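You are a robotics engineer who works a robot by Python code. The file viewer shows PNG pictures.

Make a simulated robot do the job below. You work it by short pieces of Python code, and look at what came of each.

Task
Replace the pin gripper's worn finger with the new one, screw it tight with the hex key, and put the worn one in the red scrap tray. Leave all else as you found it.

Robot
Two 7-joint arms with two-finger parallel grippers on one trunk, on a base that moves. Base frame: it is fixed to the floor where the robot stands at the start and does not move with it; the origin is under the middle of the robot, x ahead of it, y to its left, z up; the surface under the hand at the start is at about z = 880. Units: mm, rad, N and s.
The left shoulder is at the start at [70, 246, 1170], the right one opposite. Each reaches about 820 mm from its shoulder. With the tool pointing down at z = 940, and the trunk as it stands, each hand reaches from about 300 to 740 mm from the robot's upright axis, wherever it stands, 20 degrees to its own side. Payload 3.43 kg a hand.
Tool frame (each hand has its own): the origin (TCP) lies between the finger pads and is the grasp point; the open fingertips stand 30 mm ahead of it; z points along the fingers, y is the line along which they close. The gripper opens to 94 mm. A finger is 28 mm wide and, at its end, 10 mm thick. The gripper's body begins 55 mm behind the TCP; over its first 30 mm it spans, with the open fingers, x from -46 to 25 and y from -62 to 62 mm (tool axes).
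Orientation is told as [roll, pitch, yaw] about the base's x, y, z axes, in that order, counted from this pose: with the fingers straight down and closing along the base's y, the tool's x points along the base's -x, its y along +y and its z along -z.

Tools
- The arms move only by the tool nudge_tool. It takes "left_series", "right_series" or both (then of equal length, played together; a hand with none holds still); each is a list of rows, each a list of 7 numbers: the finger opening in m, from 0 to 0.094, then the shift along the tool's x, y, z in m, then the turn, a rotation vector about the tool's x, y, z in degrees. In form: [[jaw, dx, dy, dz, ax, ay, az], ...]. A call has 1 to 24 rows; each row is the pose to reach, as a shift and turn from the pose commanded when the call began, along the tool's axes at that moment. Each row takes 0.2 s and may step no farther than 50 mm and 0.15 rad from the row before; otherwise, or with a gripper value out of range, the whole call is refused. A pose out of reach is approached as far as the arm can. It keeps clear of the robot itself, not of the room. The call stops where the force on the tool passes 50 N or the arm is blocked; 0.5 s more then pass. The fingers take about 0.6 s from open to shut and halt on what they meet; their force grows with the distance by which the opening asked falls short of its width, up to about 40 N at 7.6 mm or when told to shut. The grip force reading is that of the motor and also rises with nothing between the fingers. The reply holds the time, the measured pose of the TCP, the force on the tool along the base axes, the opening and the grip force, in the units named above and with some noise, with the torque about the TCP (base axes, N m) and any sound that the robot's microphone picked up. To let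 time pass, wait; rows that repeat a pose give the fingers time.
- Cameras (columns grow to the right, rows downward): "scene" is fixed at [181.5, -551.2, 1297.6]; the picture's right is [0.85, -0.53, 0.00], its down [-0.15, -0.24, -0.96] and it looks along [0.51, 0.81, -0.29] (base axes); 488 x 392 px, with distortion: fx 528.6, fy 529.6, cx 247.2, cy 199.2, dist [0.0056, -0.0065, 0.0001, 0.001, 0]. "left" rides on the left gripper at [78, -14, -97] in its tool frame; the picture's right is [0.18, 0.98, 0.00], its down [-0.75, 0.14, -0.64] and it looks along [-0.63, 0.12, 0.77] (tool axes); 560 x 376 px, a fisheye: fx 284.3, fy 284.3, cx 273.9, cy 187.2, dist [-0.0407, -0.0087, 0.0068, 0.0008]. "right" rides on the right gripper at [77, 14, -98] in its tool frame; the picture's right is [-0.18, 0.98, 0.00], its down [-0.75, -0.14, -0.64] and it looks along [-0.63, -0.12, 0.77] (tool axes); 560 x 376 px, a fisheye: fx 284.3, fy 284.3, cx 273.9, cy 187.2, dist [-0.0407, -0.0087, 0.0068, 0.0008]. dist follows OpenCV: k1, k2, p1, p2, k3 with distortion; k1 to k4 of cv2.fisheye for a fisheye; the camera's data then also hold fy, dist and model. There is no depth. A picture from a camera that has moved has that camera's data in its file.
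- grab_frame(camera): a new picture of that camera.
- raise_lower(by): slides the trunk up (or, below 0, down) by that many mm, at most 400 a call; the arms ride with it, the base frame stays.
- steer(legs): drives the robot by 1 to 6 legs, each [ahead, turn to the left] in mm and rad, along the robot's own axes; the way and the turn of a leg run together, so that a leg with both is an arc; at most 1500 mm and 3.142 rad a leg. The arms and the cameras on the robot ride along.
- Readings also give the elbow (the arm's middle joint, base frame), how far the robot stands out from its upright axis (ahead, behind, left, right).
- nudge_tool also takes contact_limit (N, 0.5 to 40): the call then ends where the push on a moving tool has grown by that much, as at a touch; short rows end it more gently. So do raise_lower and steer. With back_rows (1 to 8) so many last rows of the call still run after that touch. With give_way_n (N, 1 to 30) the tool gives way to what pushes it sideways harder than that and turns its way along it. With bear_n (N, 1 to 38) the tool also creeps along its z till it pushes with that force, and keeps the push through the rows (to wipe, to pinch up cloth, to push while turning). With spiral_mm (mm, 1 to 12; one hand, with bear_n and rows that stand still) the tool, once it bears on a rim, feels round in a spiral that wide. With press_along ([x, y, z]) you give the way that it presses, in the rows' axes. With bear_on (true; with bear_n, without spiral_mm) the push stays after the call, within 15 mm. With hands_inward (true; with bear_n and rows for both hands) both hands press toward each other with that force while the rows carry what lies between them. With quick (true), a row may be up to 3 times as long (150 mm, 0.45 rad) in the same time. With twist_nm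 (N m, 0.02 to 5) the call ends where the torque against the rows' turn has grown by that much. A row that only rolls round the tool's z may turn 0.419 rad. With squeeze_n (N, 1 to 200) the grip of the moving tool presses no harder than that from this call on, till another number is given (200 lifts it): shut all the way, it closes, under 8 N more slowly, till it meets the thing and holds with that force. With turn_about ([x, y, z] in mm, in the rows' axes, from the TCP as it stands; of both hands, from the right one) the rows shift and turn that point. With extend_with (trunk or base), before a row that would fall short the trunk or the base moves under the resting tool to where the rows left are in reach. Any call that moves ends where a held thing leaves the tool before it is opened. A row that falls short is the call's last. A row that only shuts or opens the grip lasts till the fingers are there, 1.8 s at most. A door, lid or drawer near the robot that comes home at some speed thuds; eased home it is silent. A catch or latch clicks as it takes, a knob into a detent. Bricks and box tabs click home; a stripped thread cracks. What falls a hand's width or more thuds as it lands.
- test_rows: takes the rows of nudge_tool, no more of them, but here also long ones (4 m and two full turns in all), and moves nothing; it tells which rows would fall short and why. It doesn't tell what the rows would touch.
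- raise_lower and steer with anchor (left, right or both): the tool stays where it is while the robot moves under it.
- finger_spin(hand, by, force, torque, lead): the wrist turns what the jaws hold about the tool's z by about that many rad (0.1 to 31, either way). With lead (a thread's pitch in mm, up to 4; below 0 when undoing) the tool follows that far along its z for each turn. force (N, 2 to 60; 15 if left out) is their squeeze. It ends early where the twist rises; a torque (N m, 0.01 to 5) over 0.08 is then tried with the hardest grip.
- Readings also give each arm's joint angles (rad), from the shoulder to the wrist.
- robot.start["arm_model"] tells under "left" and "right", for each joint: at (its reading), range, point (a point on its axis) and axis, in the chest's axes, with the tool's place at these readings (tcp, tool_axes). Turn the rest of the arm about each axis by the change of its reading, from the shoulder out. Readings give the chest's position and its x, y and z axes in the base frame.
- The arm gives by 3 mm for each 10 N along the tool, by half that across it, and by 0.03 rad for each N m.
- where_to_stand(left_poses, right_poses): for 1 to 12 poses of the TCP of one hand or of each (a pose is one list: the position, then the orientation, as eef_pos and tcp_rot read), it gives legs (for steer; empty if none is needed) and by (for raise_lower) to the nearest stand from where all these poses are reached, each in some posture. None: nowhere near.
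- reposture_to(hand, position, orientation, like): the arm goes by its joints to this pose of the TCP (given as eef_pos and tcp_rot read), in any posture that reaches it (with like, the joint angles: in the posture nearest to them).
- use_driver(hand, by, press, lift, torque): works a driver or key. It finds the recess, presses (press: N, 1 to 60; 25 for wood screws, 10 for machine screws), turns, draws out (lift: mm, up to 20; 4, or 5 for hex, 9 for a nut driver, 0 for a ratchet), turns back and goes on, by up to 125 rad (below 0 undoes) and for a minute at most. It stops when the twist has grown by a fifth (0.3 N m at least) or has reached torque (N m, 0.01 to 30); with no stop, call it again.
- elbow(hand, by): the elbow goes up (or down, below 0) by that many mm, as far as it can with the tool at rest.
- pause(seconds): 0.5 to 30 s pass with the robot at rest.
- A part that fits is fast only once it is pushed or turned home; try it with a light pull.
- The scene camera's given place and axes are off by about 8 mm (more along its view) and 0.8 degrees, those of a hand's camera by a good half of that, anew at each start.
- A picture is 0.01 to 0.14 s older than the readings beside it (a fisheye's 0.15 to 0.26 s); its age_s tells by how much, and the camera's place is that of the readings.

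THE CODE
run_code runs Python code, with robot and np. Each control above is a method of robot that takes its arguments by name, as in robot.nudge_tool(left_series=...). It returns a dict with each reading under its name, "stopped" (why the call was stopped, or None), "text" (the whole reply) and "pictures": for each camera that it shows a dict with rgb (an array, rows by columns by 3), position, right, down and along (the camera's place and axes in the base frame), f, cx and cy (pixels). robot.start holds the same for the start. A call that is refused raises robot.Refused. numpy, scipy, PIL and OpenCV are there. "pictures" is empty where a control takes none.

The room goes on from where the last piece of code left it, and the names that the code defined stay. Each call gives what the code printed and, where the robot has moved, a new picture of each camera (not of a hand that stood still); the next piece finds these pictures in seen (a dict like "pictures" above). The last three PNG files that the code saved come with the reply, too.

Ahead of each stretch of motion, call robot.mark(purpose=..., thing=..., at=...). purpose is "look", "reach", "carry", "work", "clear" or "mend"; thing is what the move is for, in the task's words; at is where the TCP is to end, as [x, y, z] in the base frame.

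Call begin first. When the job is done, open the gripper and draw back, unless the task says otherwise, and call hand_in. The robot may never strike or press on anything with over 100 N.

Request:
begin()

```text
The code runs in /workdir/runs/start0.
time_s: 0.0
left_eef_pos: [471.9, 350.8, 1227.2]
left_tcp_rot: [0.0, 0.0, -0.001]
left_force: [0.8, 0.3, 0.4]
left_torque: [0.0, -0.02, -0.02]
left_grip_width: 94.1
left_grip_force: 0.0
left_joint angles: [2.943, -0.052, -0.34, 1.585, 0.618, -1.662, 0.155]
left_elbow: [153.0, 242.1, 1448.1]
right_eef_pos: [562.2, -201.7, 1168.2]
right_tcp_rot: [0.0, -0.001, 0.0]
right_force: [-0.3, 0.1, -0.5]
right_torque: [-0.03, -0.01, 0.03]
right_grip_width: 94.0
right_grip_force: 0.1
right_joint angles: [2.634, 0.079, 0.222, 1.328, 0.29, -1.588, 0.672]
right_elbow: [235.7, -261.7, 1407.6]
trunk travel left (down, up): [-750.0, 90.0]
robot x, y, heading: [-1.0, -1.4, 0.003]
stands out: [622.0, 272.0, 413.0, 321.0]
chest position: [1.3, -0.4, 1169.8]
chest axes: [[1.0, 0.0, -0.0001], [0.0, 1.0, 0.0], [0.0001, 0.0, 1.0]]
at 0 s; pictures: scene, right, left
```

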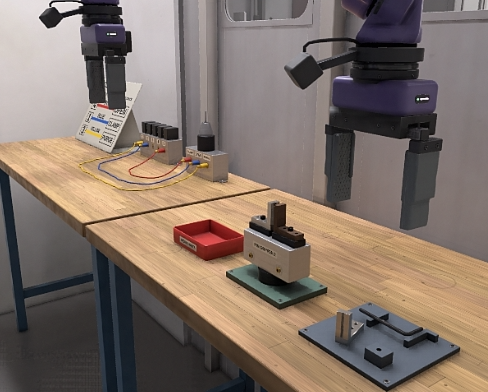

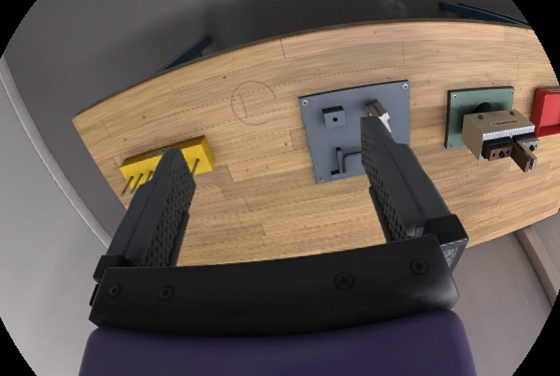

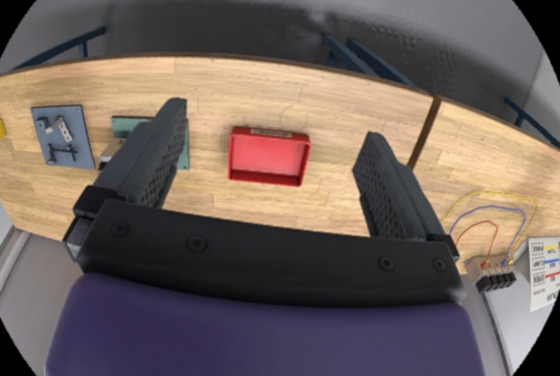

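```python
import cv2
from PIL import Image
print(robot.start.keys())
P=robot.start['pictures']
for k,v in P.items():
    print(k,{a:(b if a!='rgb' else b.shape) for a,b in v.items()})
def zoom(pic,box,s,name):
    x0,y0,x1,y1=box
    im=pic['rgb'][y0:y1,x0:x1]
    im=cv2.resize(im,None,fx=s,fy=s,interpolation=cv2.INTER_CUBIC)
    Image.fromarray(im).save(name)
zoom(P['scene'],(160,180,480,392),4,'a.png')
zoom(P['right'],(280,60,560,200),5,'b.png')
zoom(P['scene'],(220,190,340,310),8,'c.png')
print(robot.start['arm_model'])
```

```text
dict_keys(['stopped', 'text', 'time_s', 'left_eef_pos', 'left_tcp_rot', 'left_force', 'left_torque', 'left_grip_width', 'left_grip_force', 'left_joint angles', 'left_elbow', 'right_eef_pos', 'right_tcp_rot', 'right_force', 'right_torque', 'right_grip_width', 'right_grip_force', 'right_joint angles', 'right_elbow', 'trunk travel left (down, up)', 'robot x, y, heading', 'stands out', 'chest position', 'chest axes', 'pictures', 'arm_model'])
scene {'position': array([ 181.5, -551.2, 1297.6]), 'right': array([ 0.8463, -0.5327,  0.    ]), 'down': array([-0.1533, -0.2436, -0.9577]), 'along': array([ 0.5101,  0.8105, -0.2879]), 'f': 528.6, 'cx': 247.2, 'cy': 199.2, 'fy': 529.6, 'dist': array([ 0.0056, -0.0065,  0.0001,  0.001 ,  0.    ]), 'model': 'radial', 'age_s': 0.097, 'rgb': (392, 488, 3)}
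right {'position': array([ 484.6, -185.7, 1265.9]), 'right': array([ 0.1845,  0.9828, -0.0017]), 'down': array([ 0.7546, -0.1406,  0.6409]), 'along': array([ 0.6297, -0.1196, -0.7676]), 'f': 284.3, 'cx': 273.9, 'cy': 187.2, 'fy': 284.3, 'dist': array([-0.0407, -0.0087,  0.0068,  0.0008]), 'model': 'fisheye', 'age_s': 0.182, 'rgb': (376, 560, 3)}
left {'position': array([ 393.2,  335.1, 1324.7]), 'right': array([-0.1848,  0.9828,  0.0022]), 'down': array([0.7543, 0.1404, 0.6414]), 'along': array([ 0.63  ,  0.1202, -0.7672]), 'f': 284.3, 'cx': 273.9, 'cy': 187.2, 'fy': 284.3, 'dist': array([-0.0407, -0.0087,  0.0068,  0.0008]), 'model': 'fisheye', 'age_s': 0.225, 'rgb': (376, 560, 3)}
{'left': {'at': [2.94245, -0.05306, -0.33947, 1.58424, 0.61802, -1.66068, 0.15464], 'range': [[-1.15192, 2.96706], [-0.40143, 2.56563], [-2.56563, 2.56563], [0.03491, 2.51327], [-2.86234, 2.86234], [-2.86234, 2.86234], [-3.00197, 3.00197]], 'point': [[69.8, 177.0, 0.1], [69.8, 246.2, 0.1], [87.0, 241.6, 85.1], [154.5, 240.7, 278.5], [259.8, 275.0, 288.0], [470.2, 350.8, 246.5], [470.2, 350.8, 191.5]], 'axis': [[0.0, -1.0, 0.0], [-0.9803, 0.0, 0.1977], [-0.1974, 0.0531, -0.9789], [-0.3166, 0.9416, 0.1149], [-0.9251, -0.3332, 0.1822], [-0.134, -0.8556, 0.5], [-0.0006, 0.0, 1.0]], 'slides': [False, False, False, False, False, False, False], 'tcp': [470.3, 350.8, 56.5], 'tool_axes': [[-1.0, 0.0003, -0.0006], [0.0003, 1.0, 0.0], [0.0006, 0.0, -1.0]]}, 'right': {'at': [2.63353, 0.07906, 0.22148, 1.3282, 0.2906, -1.58842, 0.6716], 'range': [[-1.15192, 2.96706], [-0.40143, 2.56563], [-2.56563, 2.56563], [0.03491, 2.51327], [-2.86234, 2.86234], [-2.86234, 2.86234], [-3.00197, 3.00197]], 'point': [[69.8, -177.1, 0.1], [69.8, -246.3, 0.1], [111.9, -253.2, 75.7], [235.8, -262.7, 238.6], [345.5, -245.8, 241.7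], [562.0, -201.7, 187.8], [562.0, -201.7, 132.8]], 'axis': [[0.0, -1.0, 0.0], [0.8737, 0.0, -0.4864], [0.4849, -0.079, 0.871], [-0.1545, 0.9725, 0.1742], [0.9521, 0.1937, -0.2367], [0.5389, -0.6779, -0.5], [0.0002, 0.0, -1.0]], 'slides': [False, False, False, False, False, False, False], 'tcp': [562.1, -201.7, -2.2], 'tool_axes': [[-1.0, 0.0, -0.0002], [0.0, 1.0, 0.0], [0.0002, 0.0, -1.0]]}}
at 0 s; pictures: a.png, b.png, c.png
```

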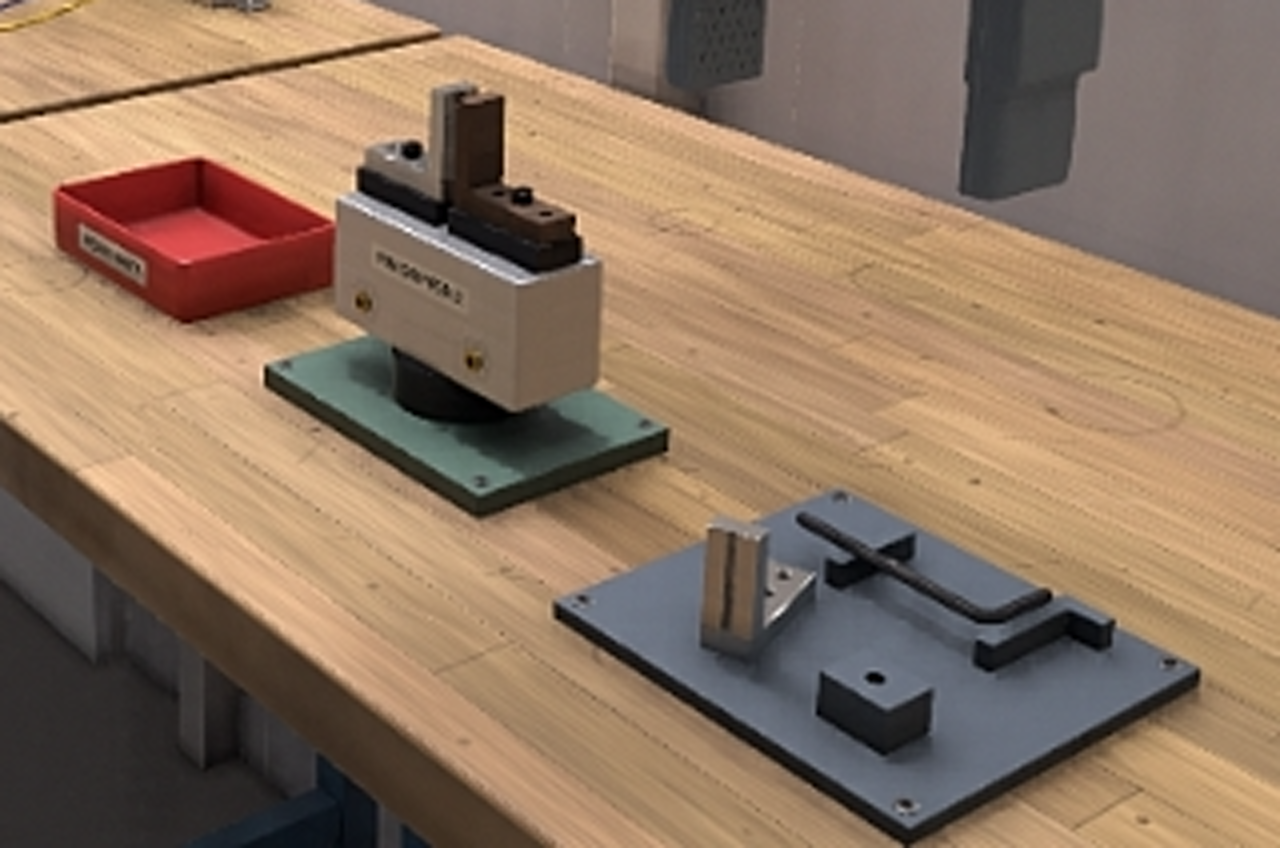

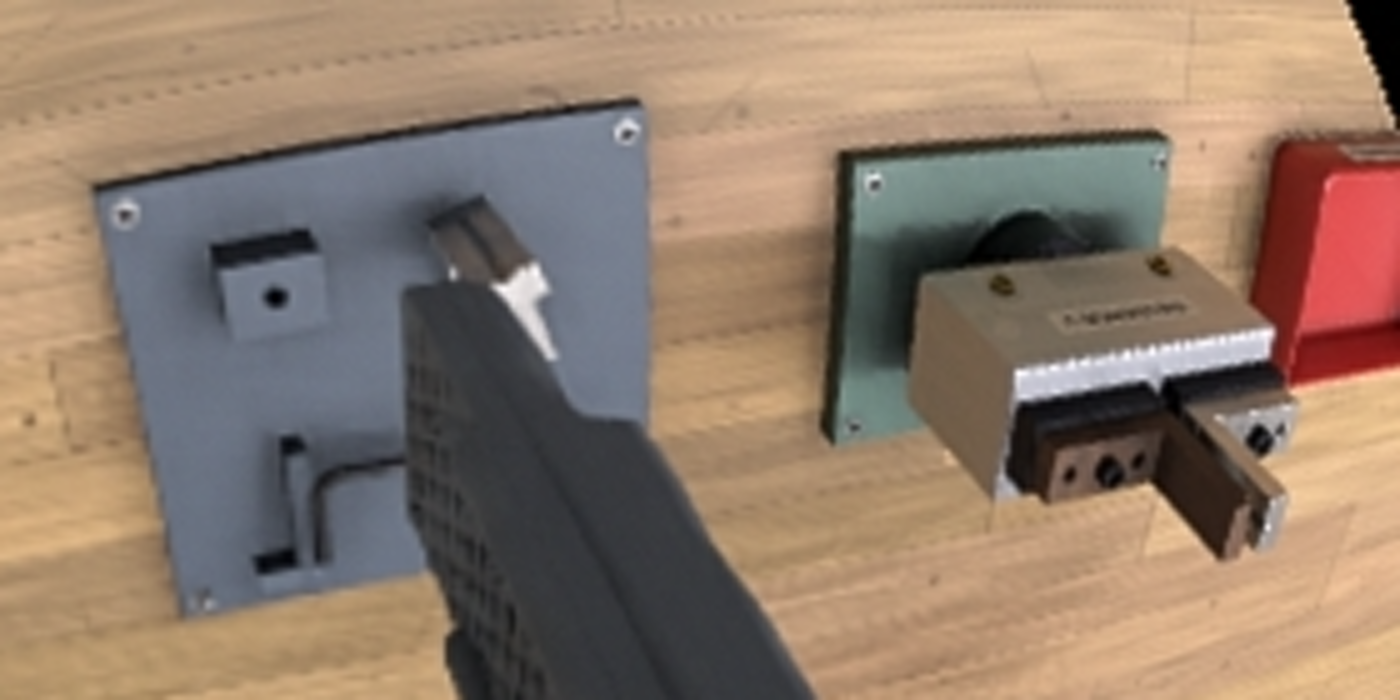

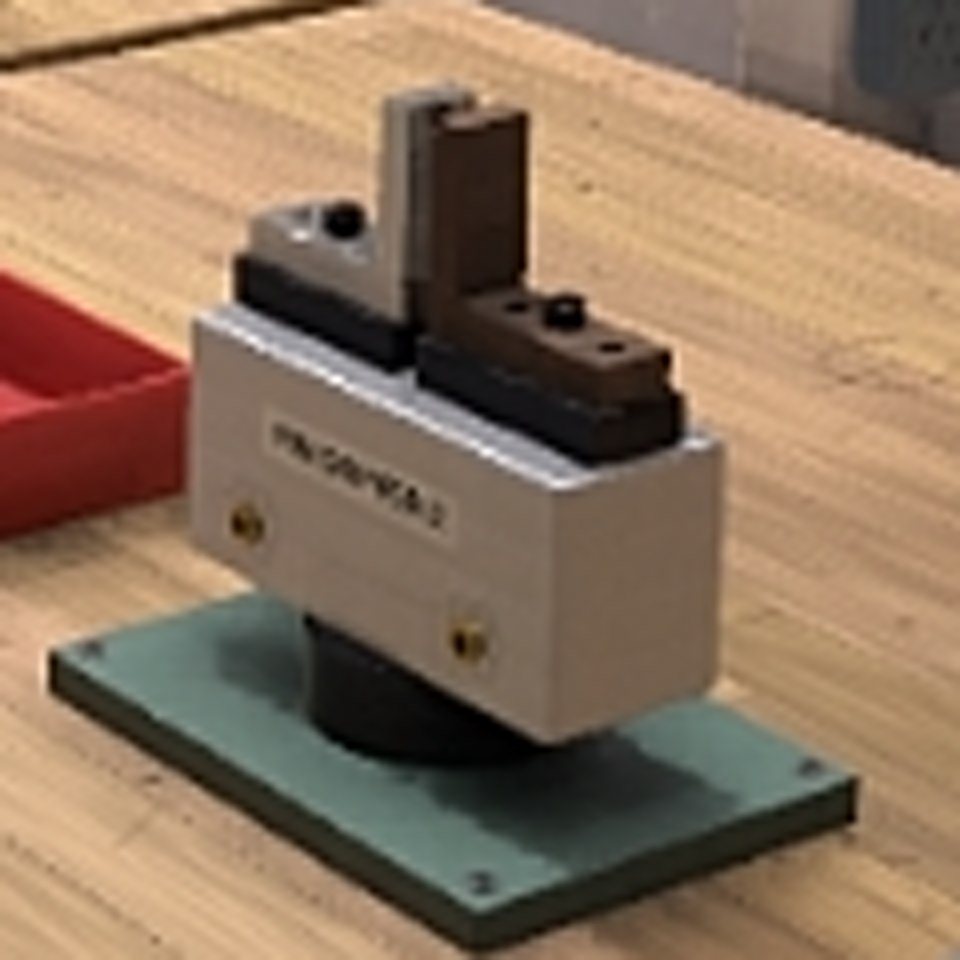

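```python
from scipy.spatial.transform import Rotation as Rot
from scipy.optimize import least_squares
def avg(cam,n=8):
    ps=[]
    for i in range(n):
        r=robot.grab_frame(camera=cam)
        ps.append(r['pictures'][cam])
    p=dict(ps[-1])
    p['rgb']=np.clip(np.mean([q['rgb'].astype(float) for q in ps],0),0,255).astype(np.uint8)
    for k in ['position','right','down','along']:
        p[k]=np.mean([q[k] for q in ps],0)
    return p
def camR(p):
    M=np.array([p['right'],p['down'],p['along']]).T
    u,s,vt=np.linalg.svd(M); return u@vt
def ray(p,uv):
    K=np.array([[p['f'],0,p['cx']],[0,p['fy'],p['cy']],[0,0,1.]])
    pts=np.array(uv,float).reshape(-1,1,2)
    if p['model']=='fisheye':
        n=cv2.fisheye.undistortPoints(pts,K,np.array(p['dist'],float).reshape(4,1))
    else:
        n=cv2.undistortPoints(pts,K,np.array(p['dist'],float))
    d=np.c_[n.reshape(-1,2),np.ones(len(pts))]
    d=d@camR(p).T
    d/=np.linalg.norm(d,axis=1)[:,None]
    return d[0] if np.ndim(uv)==1 else d
def proj(p,X):
    X=np.array(X,float); one=X.ndim==1
    c=(X.reshape(-1,3)-p['position'])@camR(p)
    if p['model']=='fisheye':
        r=np.hypot(c[:,0],c[:,1]); th=np.arctan2(r,c[:,2]); k=p['dist']
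        td=th*(1+k[0]*th**2+k[1]*th**4+k[2]*th**6+k[3]*th**8)
        x=c[:,0]/np.maximum(r,1e-9)*td; y=c[:,1]/np.maximum(r,1e-9)*td
    else:
        a=c[:,0]/c[:,2]; b=c[:,1]/c[:,2]; k1,k2,p1,p2,k3=p['dist']; r2=a*a+b*b
        f=1+k1*r2+k2*r2**2+k3*r2**3
        x=a*f+2*p1*a*b+p2*(r2+2*a*a); y=b*f+p1*(r2+2*b*b)+2*p2*a*b
    o=np.c_[p['f']*x+p['cx'],p['fy']*y+p['cy']]
    return o[0] if one else o
def onz(p,uv,z):
    d=ray(p,uv); return p['position']+d*((z-p['position'][2])/d[...,2])[...,None]
def tri(obs):
    A=np.zeros((3,3));b=np.zeros(3)
    for p,uv in obs:
        d=ray(p,uv);M=np.eye(3)-np.outer(d,d);A+=M;b+=M@p['position']
    X=np.linalg.solve(A,b)
    return X,[np.round(proj(p,X)-uv,1) for p,uv in obs]
def zg(pic,box,s,name,marks=None,gain=1.0,step=10,gamma=1.0):
    x0,y0,x1,y1=box
    im=pic['rgb'][y0:y1,x0:x1].astype(float)
    im=np.clip(255*(im*gain/255)**gamma,0,255).astype(np.uint8)
    im=cv2.resize(im,None,fx=s,fy=s,interpolation=cv2.INTER_CUBIC).copy()
    for u in range((x0+step-1)//step*step,x1,step):
        X=int((u-x0+.5)*s); cv2.line(im,(X,0),(X,8),(255,255,0),1); cv2.putText(im,str(u),(X-12,20),0,0.4,(255,255,0),1)
    for v in range((y0+step-1)//step*step,y1,step):
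        Y=int((v-y0+.5)*s); cv2.line(im,(0,Y),(8,Y),(255,255,0),1); cv2.putText(im,str(v),(10,Y+4),0,0.4,(255,255,0),1)
    if marks is not None:
        for m in marks:
            cv2.drawMarker(im,(int((m[0]-x0+.5)*s),int((m[1]-y0+.5)*s)),(0,255,0),cv2.MARKER_CROSS,7,1)
    Image.fromarray(im).save(name)
def unz(box,s,*pts):
    return [np.array([box[0]+x/s-.5,box[1]+y/s-.5]) for x,y in pts]
np.set_printoptions(precision=2,suppress=True)
S0=avg('scene');R0=avg('right');L0=avg('left')
zg(S0,(290,290,470,392),8,'a.png',gamma=0.8)
zg(R0,(100,120,230,210),8,'b.png')
zg(L0,(20,90,200,190),8,'c.png')
print(robot.grab_frame(camera='scene')['text'])
```

```text
taken
at 0 s; pictures: a.png, b.png, c.png
```

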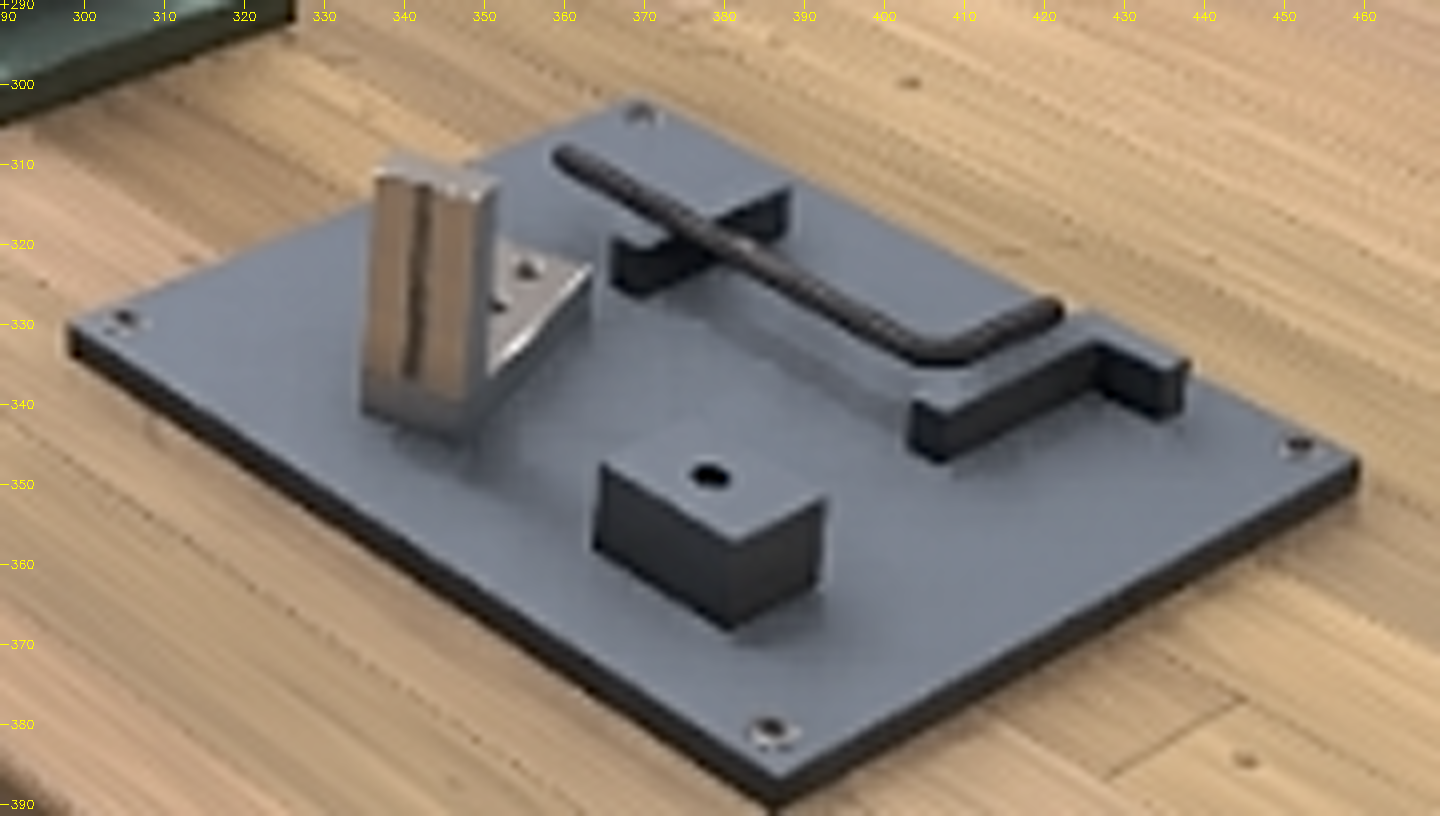

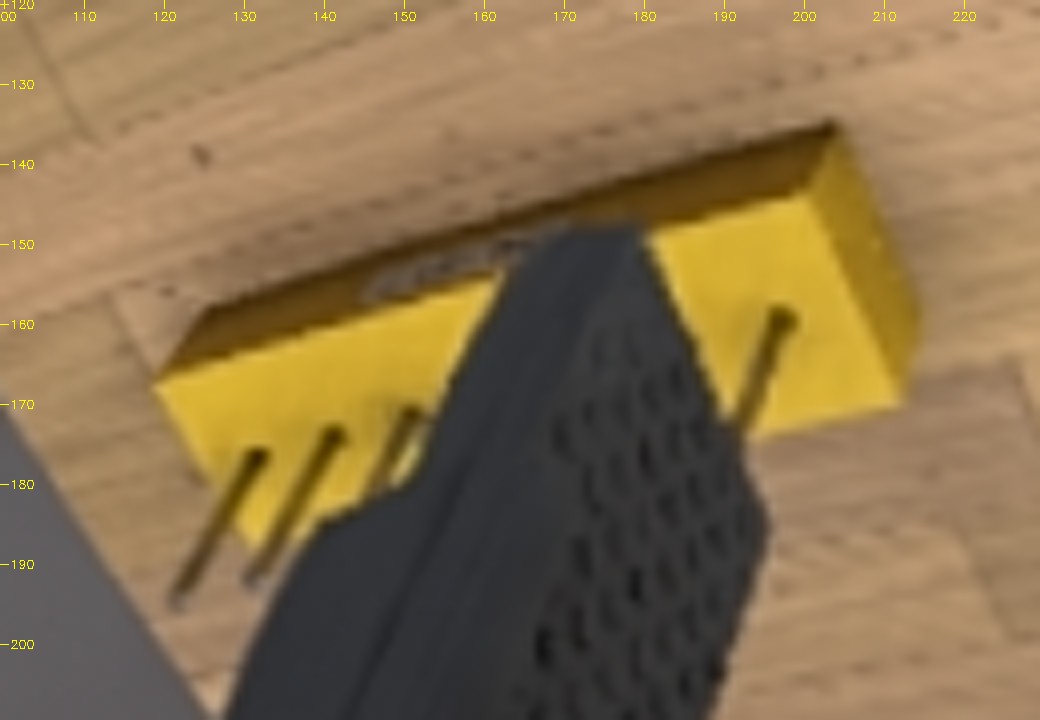

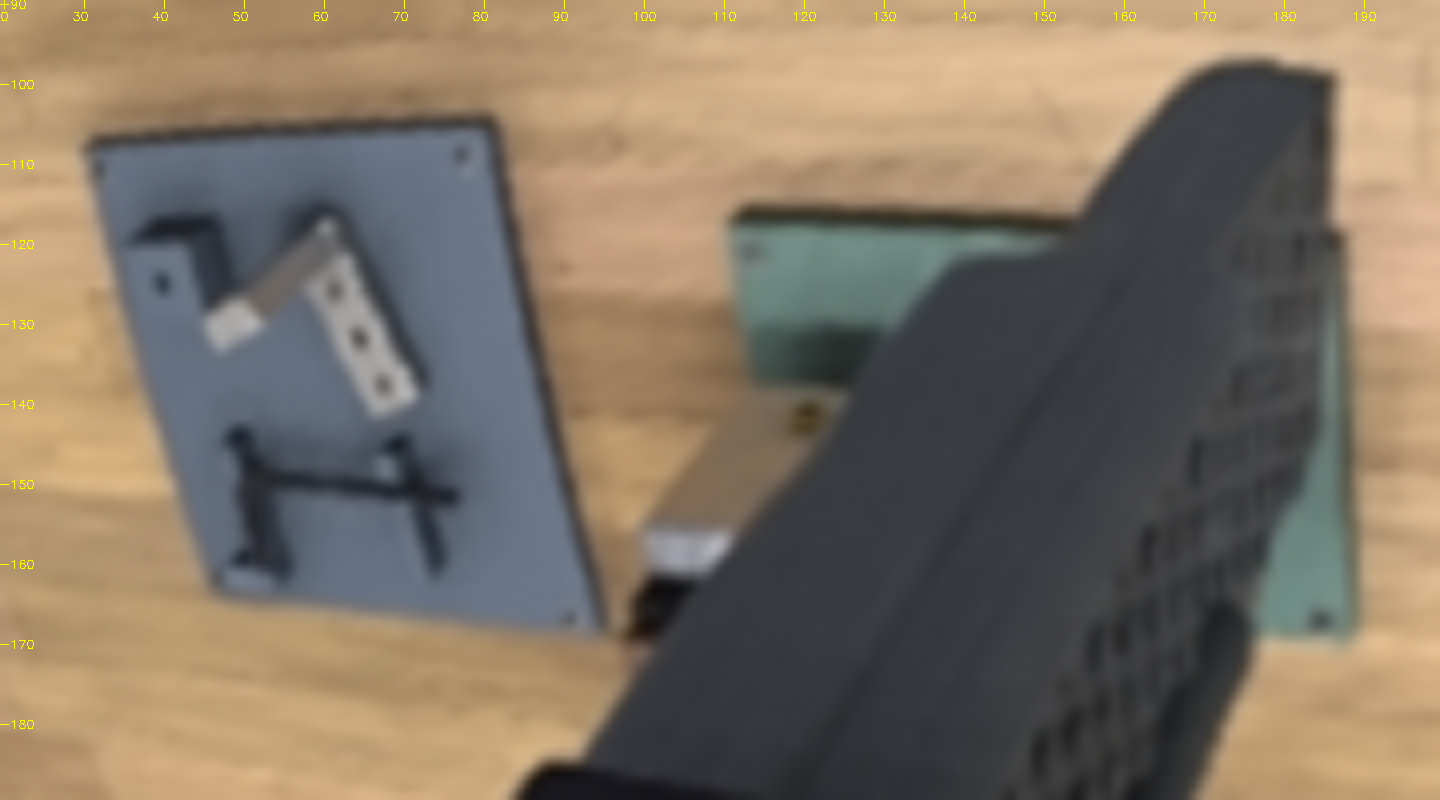

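```python
zg(R0,(290,70,420,195),8,'a.png',gamma=0.8)
zg(R0,(435,75,560,185),9,'b.png',gamma=0.8)
zg(S0,(215,190,335,315),8,'c.png',gamma=0.7)
```

```text
at 0 s; pictures: a.png, b.png, c.png
```

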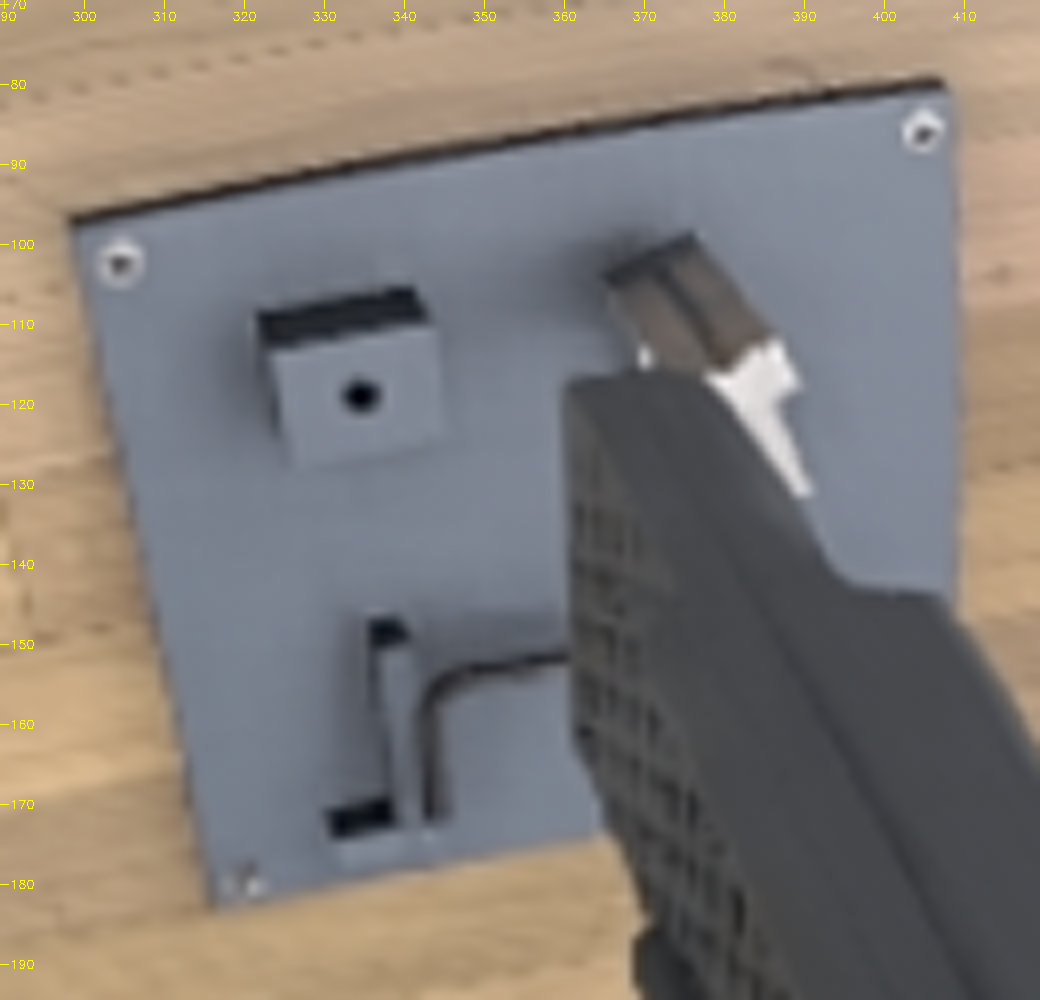

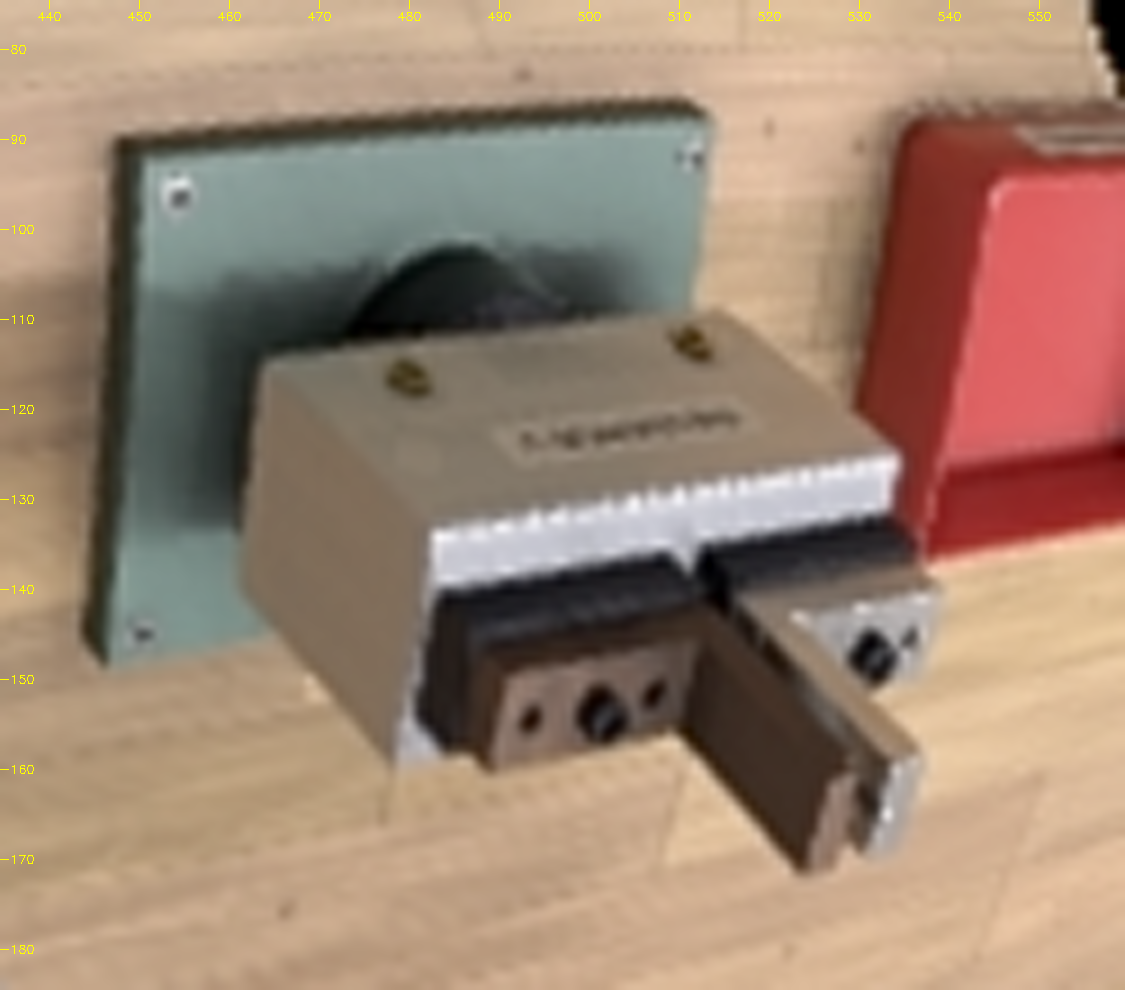

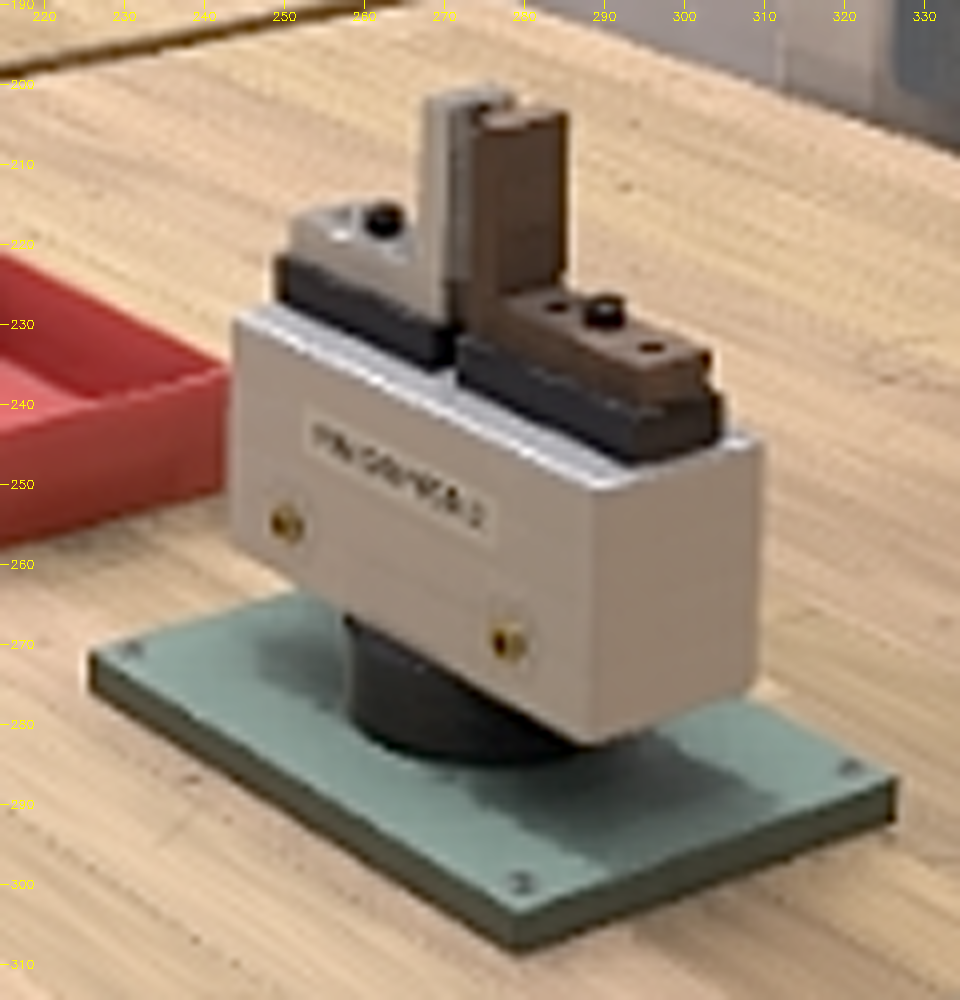

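```python
def U(box,s,d): return {k:unz(box,s,v)[0] for k,v in d.items()}
oS={**U((290,290),8,dict(K1=(124,319),K2=(640,112),K3=(1298,444),K4=(771,729),hole=(710,476),ktip=(558,153),kshort=(1058,307),nf3=(526,270))),
    **U((215,190),8,dict(G1=(133,648),G4=(520,882),G3=(850,767),bl=(285,523),br=(506,642),ws=(605,304),w3=(651,347),w1=(558,306),gs=(383,211)))}
oR={**U((290,70),8,dict(K4=(121,263),K1=(924,132),K3=(245,882),hole=(361,396),kshort=(437,820))),
    **U((435,75),9,dict(G4=(179,197),G1=(693,158),G3=(142,633),br=(407,379),bl=(692,344),ws=(606,722),w3=(531,718),w1=(654,694),gs=(877,662)))}
oL=U((20,90),8,dict(K4=(100,167),K1=(461,155),K2=(569,616),hole=(162,284),nf1=(335,289),nf2=(359,337),nf3=(383,385),ktip=(460,496),G4=(752,251),br=(806,417)))
views=[(S0,oS),(R0,oR),(L0,oL)]
names=sorted({k for p,o in views for k in o if sum(k in oo for pp,oo in views)>1})
for k in names:
    X,e=tri([(p,o[k]) for p,o in views if k in o]); print(k,X,e)
def corr(p,v):
    q=dict(p); R=camR(p); R2=R@Rot.from_rotvec(v[3:]).as_matrix()
    q['position']=p['position']+R@v[:3]; q['right'],q['down'],q['along']=R2.T
    return q
X0=np.array([tri([(p,o[k]) for p,o in views if k in o])[0] for k in names])
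def res(x):
    r=[]
    X=x[18:].reshape(-1,3)
    for i,(p,o) in enumerate(views):
        v=x[6*i:6*i+6]; q=corr(p,v)
        for j,k in enumerate(names):
            if k in o: r+=list((proj(q,X[j])-o[k])/0.3)
        r+=list(v[:3]/(5 if i==0 else 2.7))+list(v[3:]/(0.008 if i==0 else 0.005))
    for k in ['K2','K3','K4']: r.append((X[names.index(k),2]-X[names.index('K1'),2])/0.2)
    for k in ['G3','G4']: r.append((X[names.index(k),2]-X[names.index('G1'),2])/0.2)
    return np.array(r)
s=least_squares(res,np.r_[np.zeros(18),X0.ravel()],x_scale='jac')
print(s.cost,s.x[:18].reshape(3,6)*[1,1,1,57,57,57])
PT=dict(zip(names,s.x[18:].reshape(-1,3)))
for k in PT: print(k,PT[k])
Sc=corr(S0,s.x[:6]);Rc=corr(R0,s.x[6:12]);Lc=corr(L0,s.x[12:18])
```

```text
G1 [652.79 244.04 876.08] [array([3.1, 1.2]), array([ 2.1, -1.6])]
G3 [747.49  89.46 887.62] [array([ 5.2, -0.5]), array([ 2.6, -4. ])]
G4 [646.6   76.03 893.72] [array([ 4.2, -0.6]), array([ 1. , -5.8]), array([0.2, 1.9])]
K1 [626.85 -15.83 890.94] [array([ 4.6, -0.3]), array([ 1.5, -6.1]), array([0.1, 1.8])]
K2 [760.73  -4.87 892.16] [array([ 1. , -1.1]), array([ 0.4, -1.1])]
K3 [ 773.83 -159.81  897.2 ] [array([ 6.6, -3.3]), array([ 2.1, -5.7])]
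K4 [ 635.22 -167.33  891.51] [array([5.5, 0.2]), array([ 2.5, -7.3]), array([-0.5,  2.3])]
bl [676.95 213.79 913.75] [array([3.4, 1. ]), array([ 2.4, -2. ])]
br [665.73 108.16 930.92] [array([ 4.4, -1.1]), array([ 0.9, -5.8]), array([0.4, 1.5])]
gs [709.42 222.99 981.78] [array([3.2, 1. ]), array([ 2.4, -1.9])]
hole [ 659.99 -129.52  908.57] [array([ 5.8, -0.5]), array([ 2.6, -6.9]), array([-0.4,  1.6])]
kshort [ 756.26 -120.93  909.19] [array([ 6.2, -2.7]), array([ 2.2, -5.5])]
ktip [715.97 -26.18 904.61] [array([ 0.6, -0.6]), array([ 0.2, -0.6])]
nf3 [685.73 -50.03 900.41] [array([ 0.7, -0.7]), array([ 0.2, -0.7])]
w1 [708.48 150.84 981.47] [array([4. , 0.5]), array([ 2.7, -2.8])]
w3 [706.67 114.02 984.44] [array([4.4, 0.2]), array([ 2.8, -3.5])]
ws [706.73 130.78 988.67] [array([4.3, 0.3]), array([ 2.8, -3.2])]
12.538046478196474 [[ 1.9  -2.58 -6.91  0.22  0.41 -0.26]
 [ 2.41 -4.2  -0.17  0.35  0.14 -0.02]
 [-1.82  3.11  0.94 -0.06 -0.13 -0.44]]
G1 [639.78 214.92 898.75]
G3 [739.87  79.26 898.76]
G4 [647.6   73.77 898.74]
K1 [628.24 -17.51 895.67]
K2 [769.26  -8.84 895.68]
K3 [ 777.86 -159.67  895.69]
K4 [ 637.39 -168.38  895.63]
bl [662.08 185.11 935.31]
br [666.66 105.98 935.48]
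gs [ 686.74  183.92 1005.25]
hole [ 661.73 -130.6   912.38]
kshort [ 758.52 -121.28  909.57]
ktip [724.11 -30.28 908.49]
nf3 [693.57 -54.19 904.16]
w1 [ 691.36  124.68 1000.  ]
w3 [ 692.6    93.77 1000.15]
ws [ 690.99  107.48 1005.7 ]
at 0 s; pictures: none, as the robot has not moved
```

```python
RZ=np.diag([-1.,1,-1])
def Rof(rpy): return Rot.from_euler('xyz',rpy).as_matrix()@RZ
def rpyof(R): return Rot.from_matrix(R@RZ.T).as_euler('xyz')
tcp=np.array(robot.start['right_eef_pos'])
mk=[tcp+np.array([sx*14,sy*(47+t),dz]) for sx in(-1,1) for sy in (-1,1) for t,dz in ((0,-30),(10,-30))]
zg(S0,(280,40,460,240),5,'a.png',gamma=0.55,marks=proj(Sc,mk))
zg(S0,(60,0,170,130),7,'b.png',gamma=0.55)
for uv in [(88,226),(150,290),(250,370)]: print('edge',onz(Sc,uv,888))
for uv in [(174,227),(208,220),(244,236),(206,246)]: print('tray',onz(Sc,uv,915))
for uv in [(230,131),(310,139),(304,186),(228,179)]: print('trayL',onz(Lc,uv,915))
print(onz(Sc,unz((290,290),8,(945,357))[0],909),onz(Rc,unz((290,70),8,(440,680))[0],909))
for k in ['nf1','nf2','nf3']: print(k,onz(Lc,oL[k],904.5))
def Ruse(th):
    z=np.array([np.cos(th),np.sin(th),0]);y=np.array([0,0,1.]);return np.array([np.cross(y,z),y,z]).T
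scr=PT['ws']
rp=[[730,-80,930,0,0,np.pi/2]]
for th in (0,30,60,90):
    R=Ruse(np.radians(th)); p=scr-R@np.array([50,-28,20]); rp.append(list(p)+list(rpyof(R)))
lp=[[691,107,1032,0,0,y] for y in (-1.57,0,1.57)]+[[662,-130,945,0,0,0],[655,-66,950,0,0,0.3],[690,340,940,0,0,0]]
print(robot.where_to_stand(left_poses=lp,right_poses=rp)['text'])
```

```text
edge [495.78 627.26 888.  ]
edge [489.67 239.02 888.  ]
edge [510.61 -50.04 888.  ]
tray [632.63 446.02 915.  ]
tray [718.53 449.11 915.  ]
tray [733.21 318.82 915.  ]
tray [638.93 310.44 915.  ]
trayL [629.86 303.08 915.  ]
trayL [619.77 436.6  915.  ]
trayL [720.99 452.33 915.  ]
trayL [731.77 309.6  915.  ]
[ 728.91 -121.61  909.  ] [ 725.45 -119.24  909.  ]
nf1 [664.9  -65.31 904.5 ]
nf2 [679.16 -59.61 904.5 ]
nf3 [693.6  -54.08 904.5 ]
legs: [[0.0, -0.321], [237.2, 0.0], [0.0, 0.321]]
by: -100.0
at 0 s; pictures: scene, a.png, b.png
```

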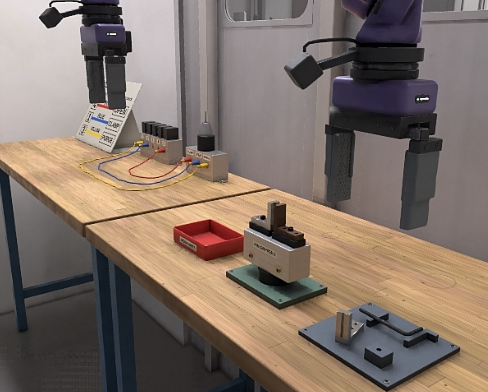

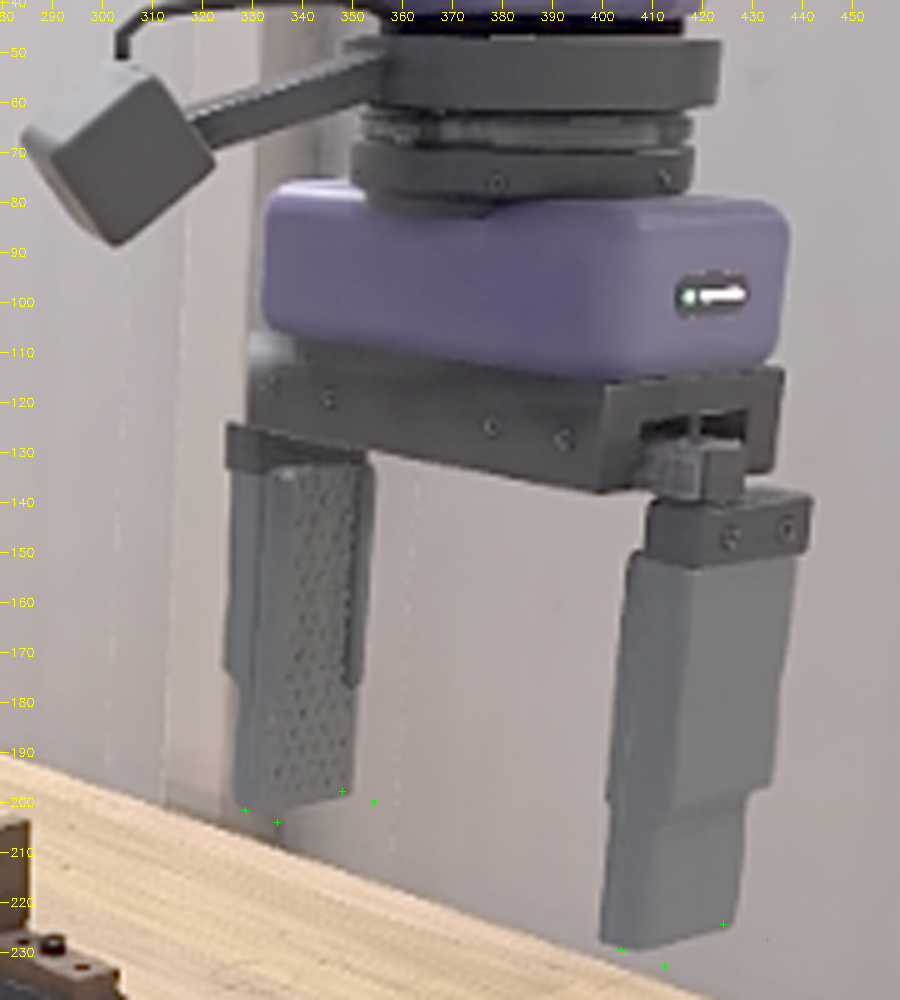

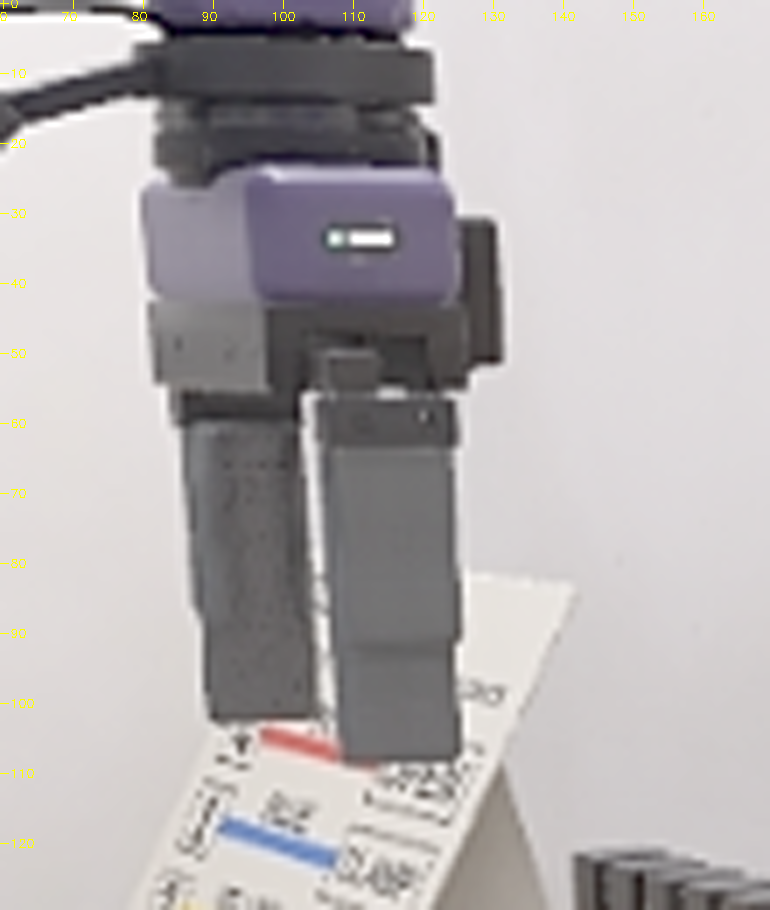

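```python
AM=robot.start['arm_model']
def fk(arm,q,chest=np.zeros(3),full=False):
    m=AM[arm];R=np.eye(3);t=np.zeros(3);pts=[]
    for i in range(7):
        a=np.array(m['axis'][i]);a=a/np.linalg.norm(a);p=np.array(m['point'][i])
        pts.append(R@p+t+chest)
        Ri=Rot.from_rotvec(a*(q[i]-m['at'][i])).as_matrix()
        t=R@(p-Ri@p)+t;R=R@Ri
    P=R@np.array(m['tcp'])+t+chest; RR=R@np.array(m['tool_axes']).T
    return (P,RR,np.array(pts)) if full else (P,RR)
def ik(arm,P,R,chest,q0,w=0.5):
    rg=np.array(AM[arm]['range'])
    def f(q):
        p,r=fk(arm,q,chest)
        return np.r_[(p-P),300*Rot.from_matrix(r@R.T).as_rotvec(),w*(q-q0)]
    s=least_squares(f,np.clip(q0,rg[:,0]+.06,rg[:,1]-.06),bounds=(rg[:,0]+.05,rg[:,1]-.05),max_nfev=40)
    return s.x,np.linalg.norm(s.fun[:6])
def track(arm,poses,chest,q0,n=4,verbose=True):
    q=np.array(q0);P0,R0_=fk(arm,q,chest);out=[]
    for P,R in poses:
        rv=Rot.from_matrix(R@R0_.T).as_rotvec();em=0
        for k in range(1,n+1):
            q,e=ik(arm,P0+(np.array(P)-P0)*k/n,Rot.from_rotvec(rv*k/n).as_matrix()@R0_,chest,q);em=max(em,e)
        P0,R0_=np.array(P,float),R
        if verbose: print('  ',np.round(P),q,'err %.1f max %.1f'%(e,em),'elbow',np.round(fk(arm,q,chest,True)[2][3]))
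        out.append(q)
    return out
import time
t0=time.time()
for chest in ([150,0,1170],[170,0,1100],[200,-40,1100]):
    chest=np.array(chest,float);print(chest)
    ps=[([730,-80,930],Rof([0,0,np.pi/2]))]
    for th in (90,60,30,0):
        R=Ruse(np.radians(th)); ps.append((scr-R@np.array([50,-28,20]),R))
    track('right',ps,chest,AM['right']['at'])
    track('left',[(p[:3],Rof(p[3:])) for p in [[691,107,1032,0,0,0],[691,107,1032,0,0,-1.57],[662,-130,945,0,0,-1.0],[655,-66,950,0,0,0.3],[691,107,1032,0,0,1.57],[690,340,940,0,0,0]]],chest,AM['left']['at'])
print(time.time()-t0)
```

```text
[ 150.    0. 1170.]
   [730 -80 930] [ 2.07  0.04  0.57  1.27 -0.32 -1.15 -0.61] err 0.0 max 0.0 elbow [ 487. -242. 1286.]
   [ 741.   87. 1034.] [ 1.55  0.31  1.17  1.14  0.78 -0.97 -0.26] err 0.0 max 0.0 elbow [ 504. -308. 1152.]
   [ 724.   65. 1034.] [ 1.42  0.59  1.37  1.71  1.89 -0.33 -1.87] err 0.0 max 0.0 elbow [ 473. -382. 1126.]
   [ 699.   54. 1034.] [ 0.9   0.51  1.79  1.93  2.81 -0.94 -2.95] err 15.6 max 15.6 elbow [ 433. -362. 1009.]
   [ 671.   57. 1034.] [ 0.65  0.13  1.92  1.84  2.81 -1.68 -2.95] err 5.3 max 18.5 elbow [ 403. -257.  945.]
   [ 691  107 1032] [ 2.55 -0.35  0.07  1.52  0.62 -1.18  0.42] err 0.0 max 0.0 elbow [ 396.  145. 1378.]
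   [ 691  107 1032] [ 2.49 -0.06  0.33  1.52  0.13 -1.16 -0.85] err 0.0 max 0.0 elbow [ 417.  218. 1382.]
   [ 662 -130  945] [ 1.93 -0.35  0.85  0.96 -0.35 -1.38  0.39] err 0.0 max 0.0 elbow [ 474.  126. 1245.]
   [655 -66 950] [ 2.21 -0.32  0.6   1.28 -0.07 -1.12  1.43] err 0.0 max 0.0 elbow [ 451.  139. 1311.]
   [ 691  107 1032] [ 2.51 -0.15  0.25  1.52  0.27 -1.15  2.2 ] err 0.0 max 0.0 elbow [ 411.  196. 1384.]
   [690 340 940] [ 2.33  0.57  0.25  1.59 -0.48 -1.06  0.56] err 0.0 max 0.0 elbow [ 419.  397. 1320.]
[ 170.    0. 1100.]
   [730 -80 930] [ 2.24  0.1   0.61  1.39 -0.26 -1.25 -0.55] err 0.0 max 0.0 elbow [ 482. -257. 1261.]
   [ 741.   87. 1034.] [ 1.74  0.39  1.13  1.35  0.84 -0.87 -0.26] err 0.0 max 0.0 elbow [ 516. -331. 1133.]
   [ 724.   65. 1034.] [ 1.12  0.62  1.88  1.86  0.49  0.2  -0.94] err 0.0 max 0.0 elbow [ 470. -393.  998.]
   [ 699.   54. 1034.] [ 0.72  0.39  2.13  2.1  -0.53  1.04 -0.89] err 0.0 max 0.0 elbow [ 434. -333.  901.]
   [ 671.   57. 1034.] [ 0.62  0.03  2.04  1.98 -1.34  1.74 -1.11] err 0.0 max 0.0 elbow [ 419. -230.  872.]
   [ 691  107 1032] [ 2.72 -0.35  0.08  1.55  0.69 -1.35  0.47] err 0.0 max 0.0 elbow [ 377.  144. 1336.]
   [ 691  107 1032] [ 2.66 -0.05  0.35  1.55  0.24 -1.32 -0.81] err 0.0 max 0.0 elbow [ 399.  222. 1342.]
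   [ 662 -130  945] [ 2.18 -0.35  0.82  1.08 -0.12 -1.41  0.37] err 0.0 max 0.0 elbow [ 469.  126. 1234.]
   [655 -66 950] [ 2.45 -0.35  0.58  1.37  0.18 -1.2   1.36] err 0.0 max 0.0 elbow [ 428.  131. 1290.]
   [ 691  107 1032] [ 2.7  -0.22  0.19  1.55  0.49 -1.32  2.16] err 0.0 max 0.0 elbow [ 386.  178. 1343.]
   [690 340 940] [ 2.57  0.51  0.14  1.69 -0.31 -1.14  0.53] err 0.0 max 0.0 elbow [ 402.  385. 1298.]
[ 200.  -40. 1100.]
   [730 -80 930] [ 2.28  0.03  0.65  1.46 -0.26 -1.21 -0.46] err 0.0 max 0.0 elbow [ 505. -278. 1271.]
   [ 741.   87. 1034.] [ 1.69  0.36  1.22  1.43  0.78 -0.7  -0.34] err 0.0 max 0.0 elbow [ 549. -363. 1124.]
   [ 724.   65. 1034.] [ 1.05  0.52  1.92  1.91  0.25  0.35 -0.85] err 0.0 max 0.0 elbow [ 505. -406.  977.]
   [ 699.   54. 1034.] [ 0.76  0.29  2.02  2.09 -0.66  1.18 -0.87] err 0.0 max 0.0 elbow [ 476. -345.  903.]
   [ 671.   57. 1034.] [ 0.65 -0.07  1.94  1.92 -1.46  1.87 -1.15] err 0.0 max 0.0 elbow [ 452. -239.  878.]
   [ 691  107 1032] [ 2.83 -0.35  0.03  1.74  0.73 -1.29  0.32] err 0.0 max 0.0 elbow [ 380.  106. 1350.]
   [ 691  107 1032] [ 2.78 -0.01  0.27  1.74  0.25 -1.24 -0.92] err 0.0 max 0.0 elbow [ 398.  196. 1361.]
   [ 662 -130  945] [ 2.44 -0.35  0.67  1.39  0.09 -1.19  0.17] err 0.0 max 0.0 elbow [ 459.   89. 1288.]
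   [655 -66 950] [ 2.64 -0.35  0.51  1.63  0.32 -1.07  1.18] err 0.0 max 0.0 elbow [ 421.   93. 1321.]
   [ 691  107 1032] [ 2.83 -0.27  0.08  1.74  0.61 -1.26  1.96] err 0.0 max 0.0 elbow [ 384.  127. 1356.]
   [690 340 940] [ 2.68  0.48 -0.06  1.77 -0.23 -1.06  0.34] err 0.0 max 0.0 elbow [ 411.  340. 1317.]
7.902530670166016
at 0 s; pictures: none, as the robot has not moved
```

```python
print(robot.grab_frame(camera='right').keys())
robot.mark(purpose='reach',thing='hex key',at=[752,-202,1168])
r=robot.steer(legs=[[190,0]]);print(r['text'])
last=r
```

```text
dict_keys(['stopped', 'text', 'taken', 'pictures'])
time_s: 2.0
left_eef_pos: [668.5, 348.0, 1225.1]
left_tcp_rot: [0.0, 0.002, -0.006]
left_force: [-0.1, 0.3, -0.6]
left_torque: [-0.01, 0.07, -0.01]
left_grip_width: 94.1
left_grip_force: 0.0
left_joint angles: [2.943, -0.052, -0.339, 1.585, 0.618, -1.662, 0.155]
left_elbow: [351.5, 239.0, 1448.8]
right_eef_pos: [757.2, -205.1, 1165.2]
right_tcp_rot: [0.001, 0.002, -0.006]
right_force: [0.6, 0.1, -1.2]
right_torque: [0.04, 0.0, 0.0]
right_grip_width: 94.0
right_grip_force: 0.1
right_joint angles: [2.634, 0.079, 0.222, 1.328, 0.29, -1.588, 0.672]
right_elbow: [427.9, -262.7, 1406.8]
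trunk travel left (down, up): [-750.0, 90.0]
robot x, y, heading: [192.5, 0.4, -0.008]
stands out: [624.0, 272.0, 413.0, 321.0]
chest position: [195.9, -0.5, 1169.8]
chest axes: [[1.0, -0.0049, -0.0022], [0.0049, 1.0, 0.0], [0.0022, 0.0, 1.0]]
at 2 s; pictures: scene, right, left
```

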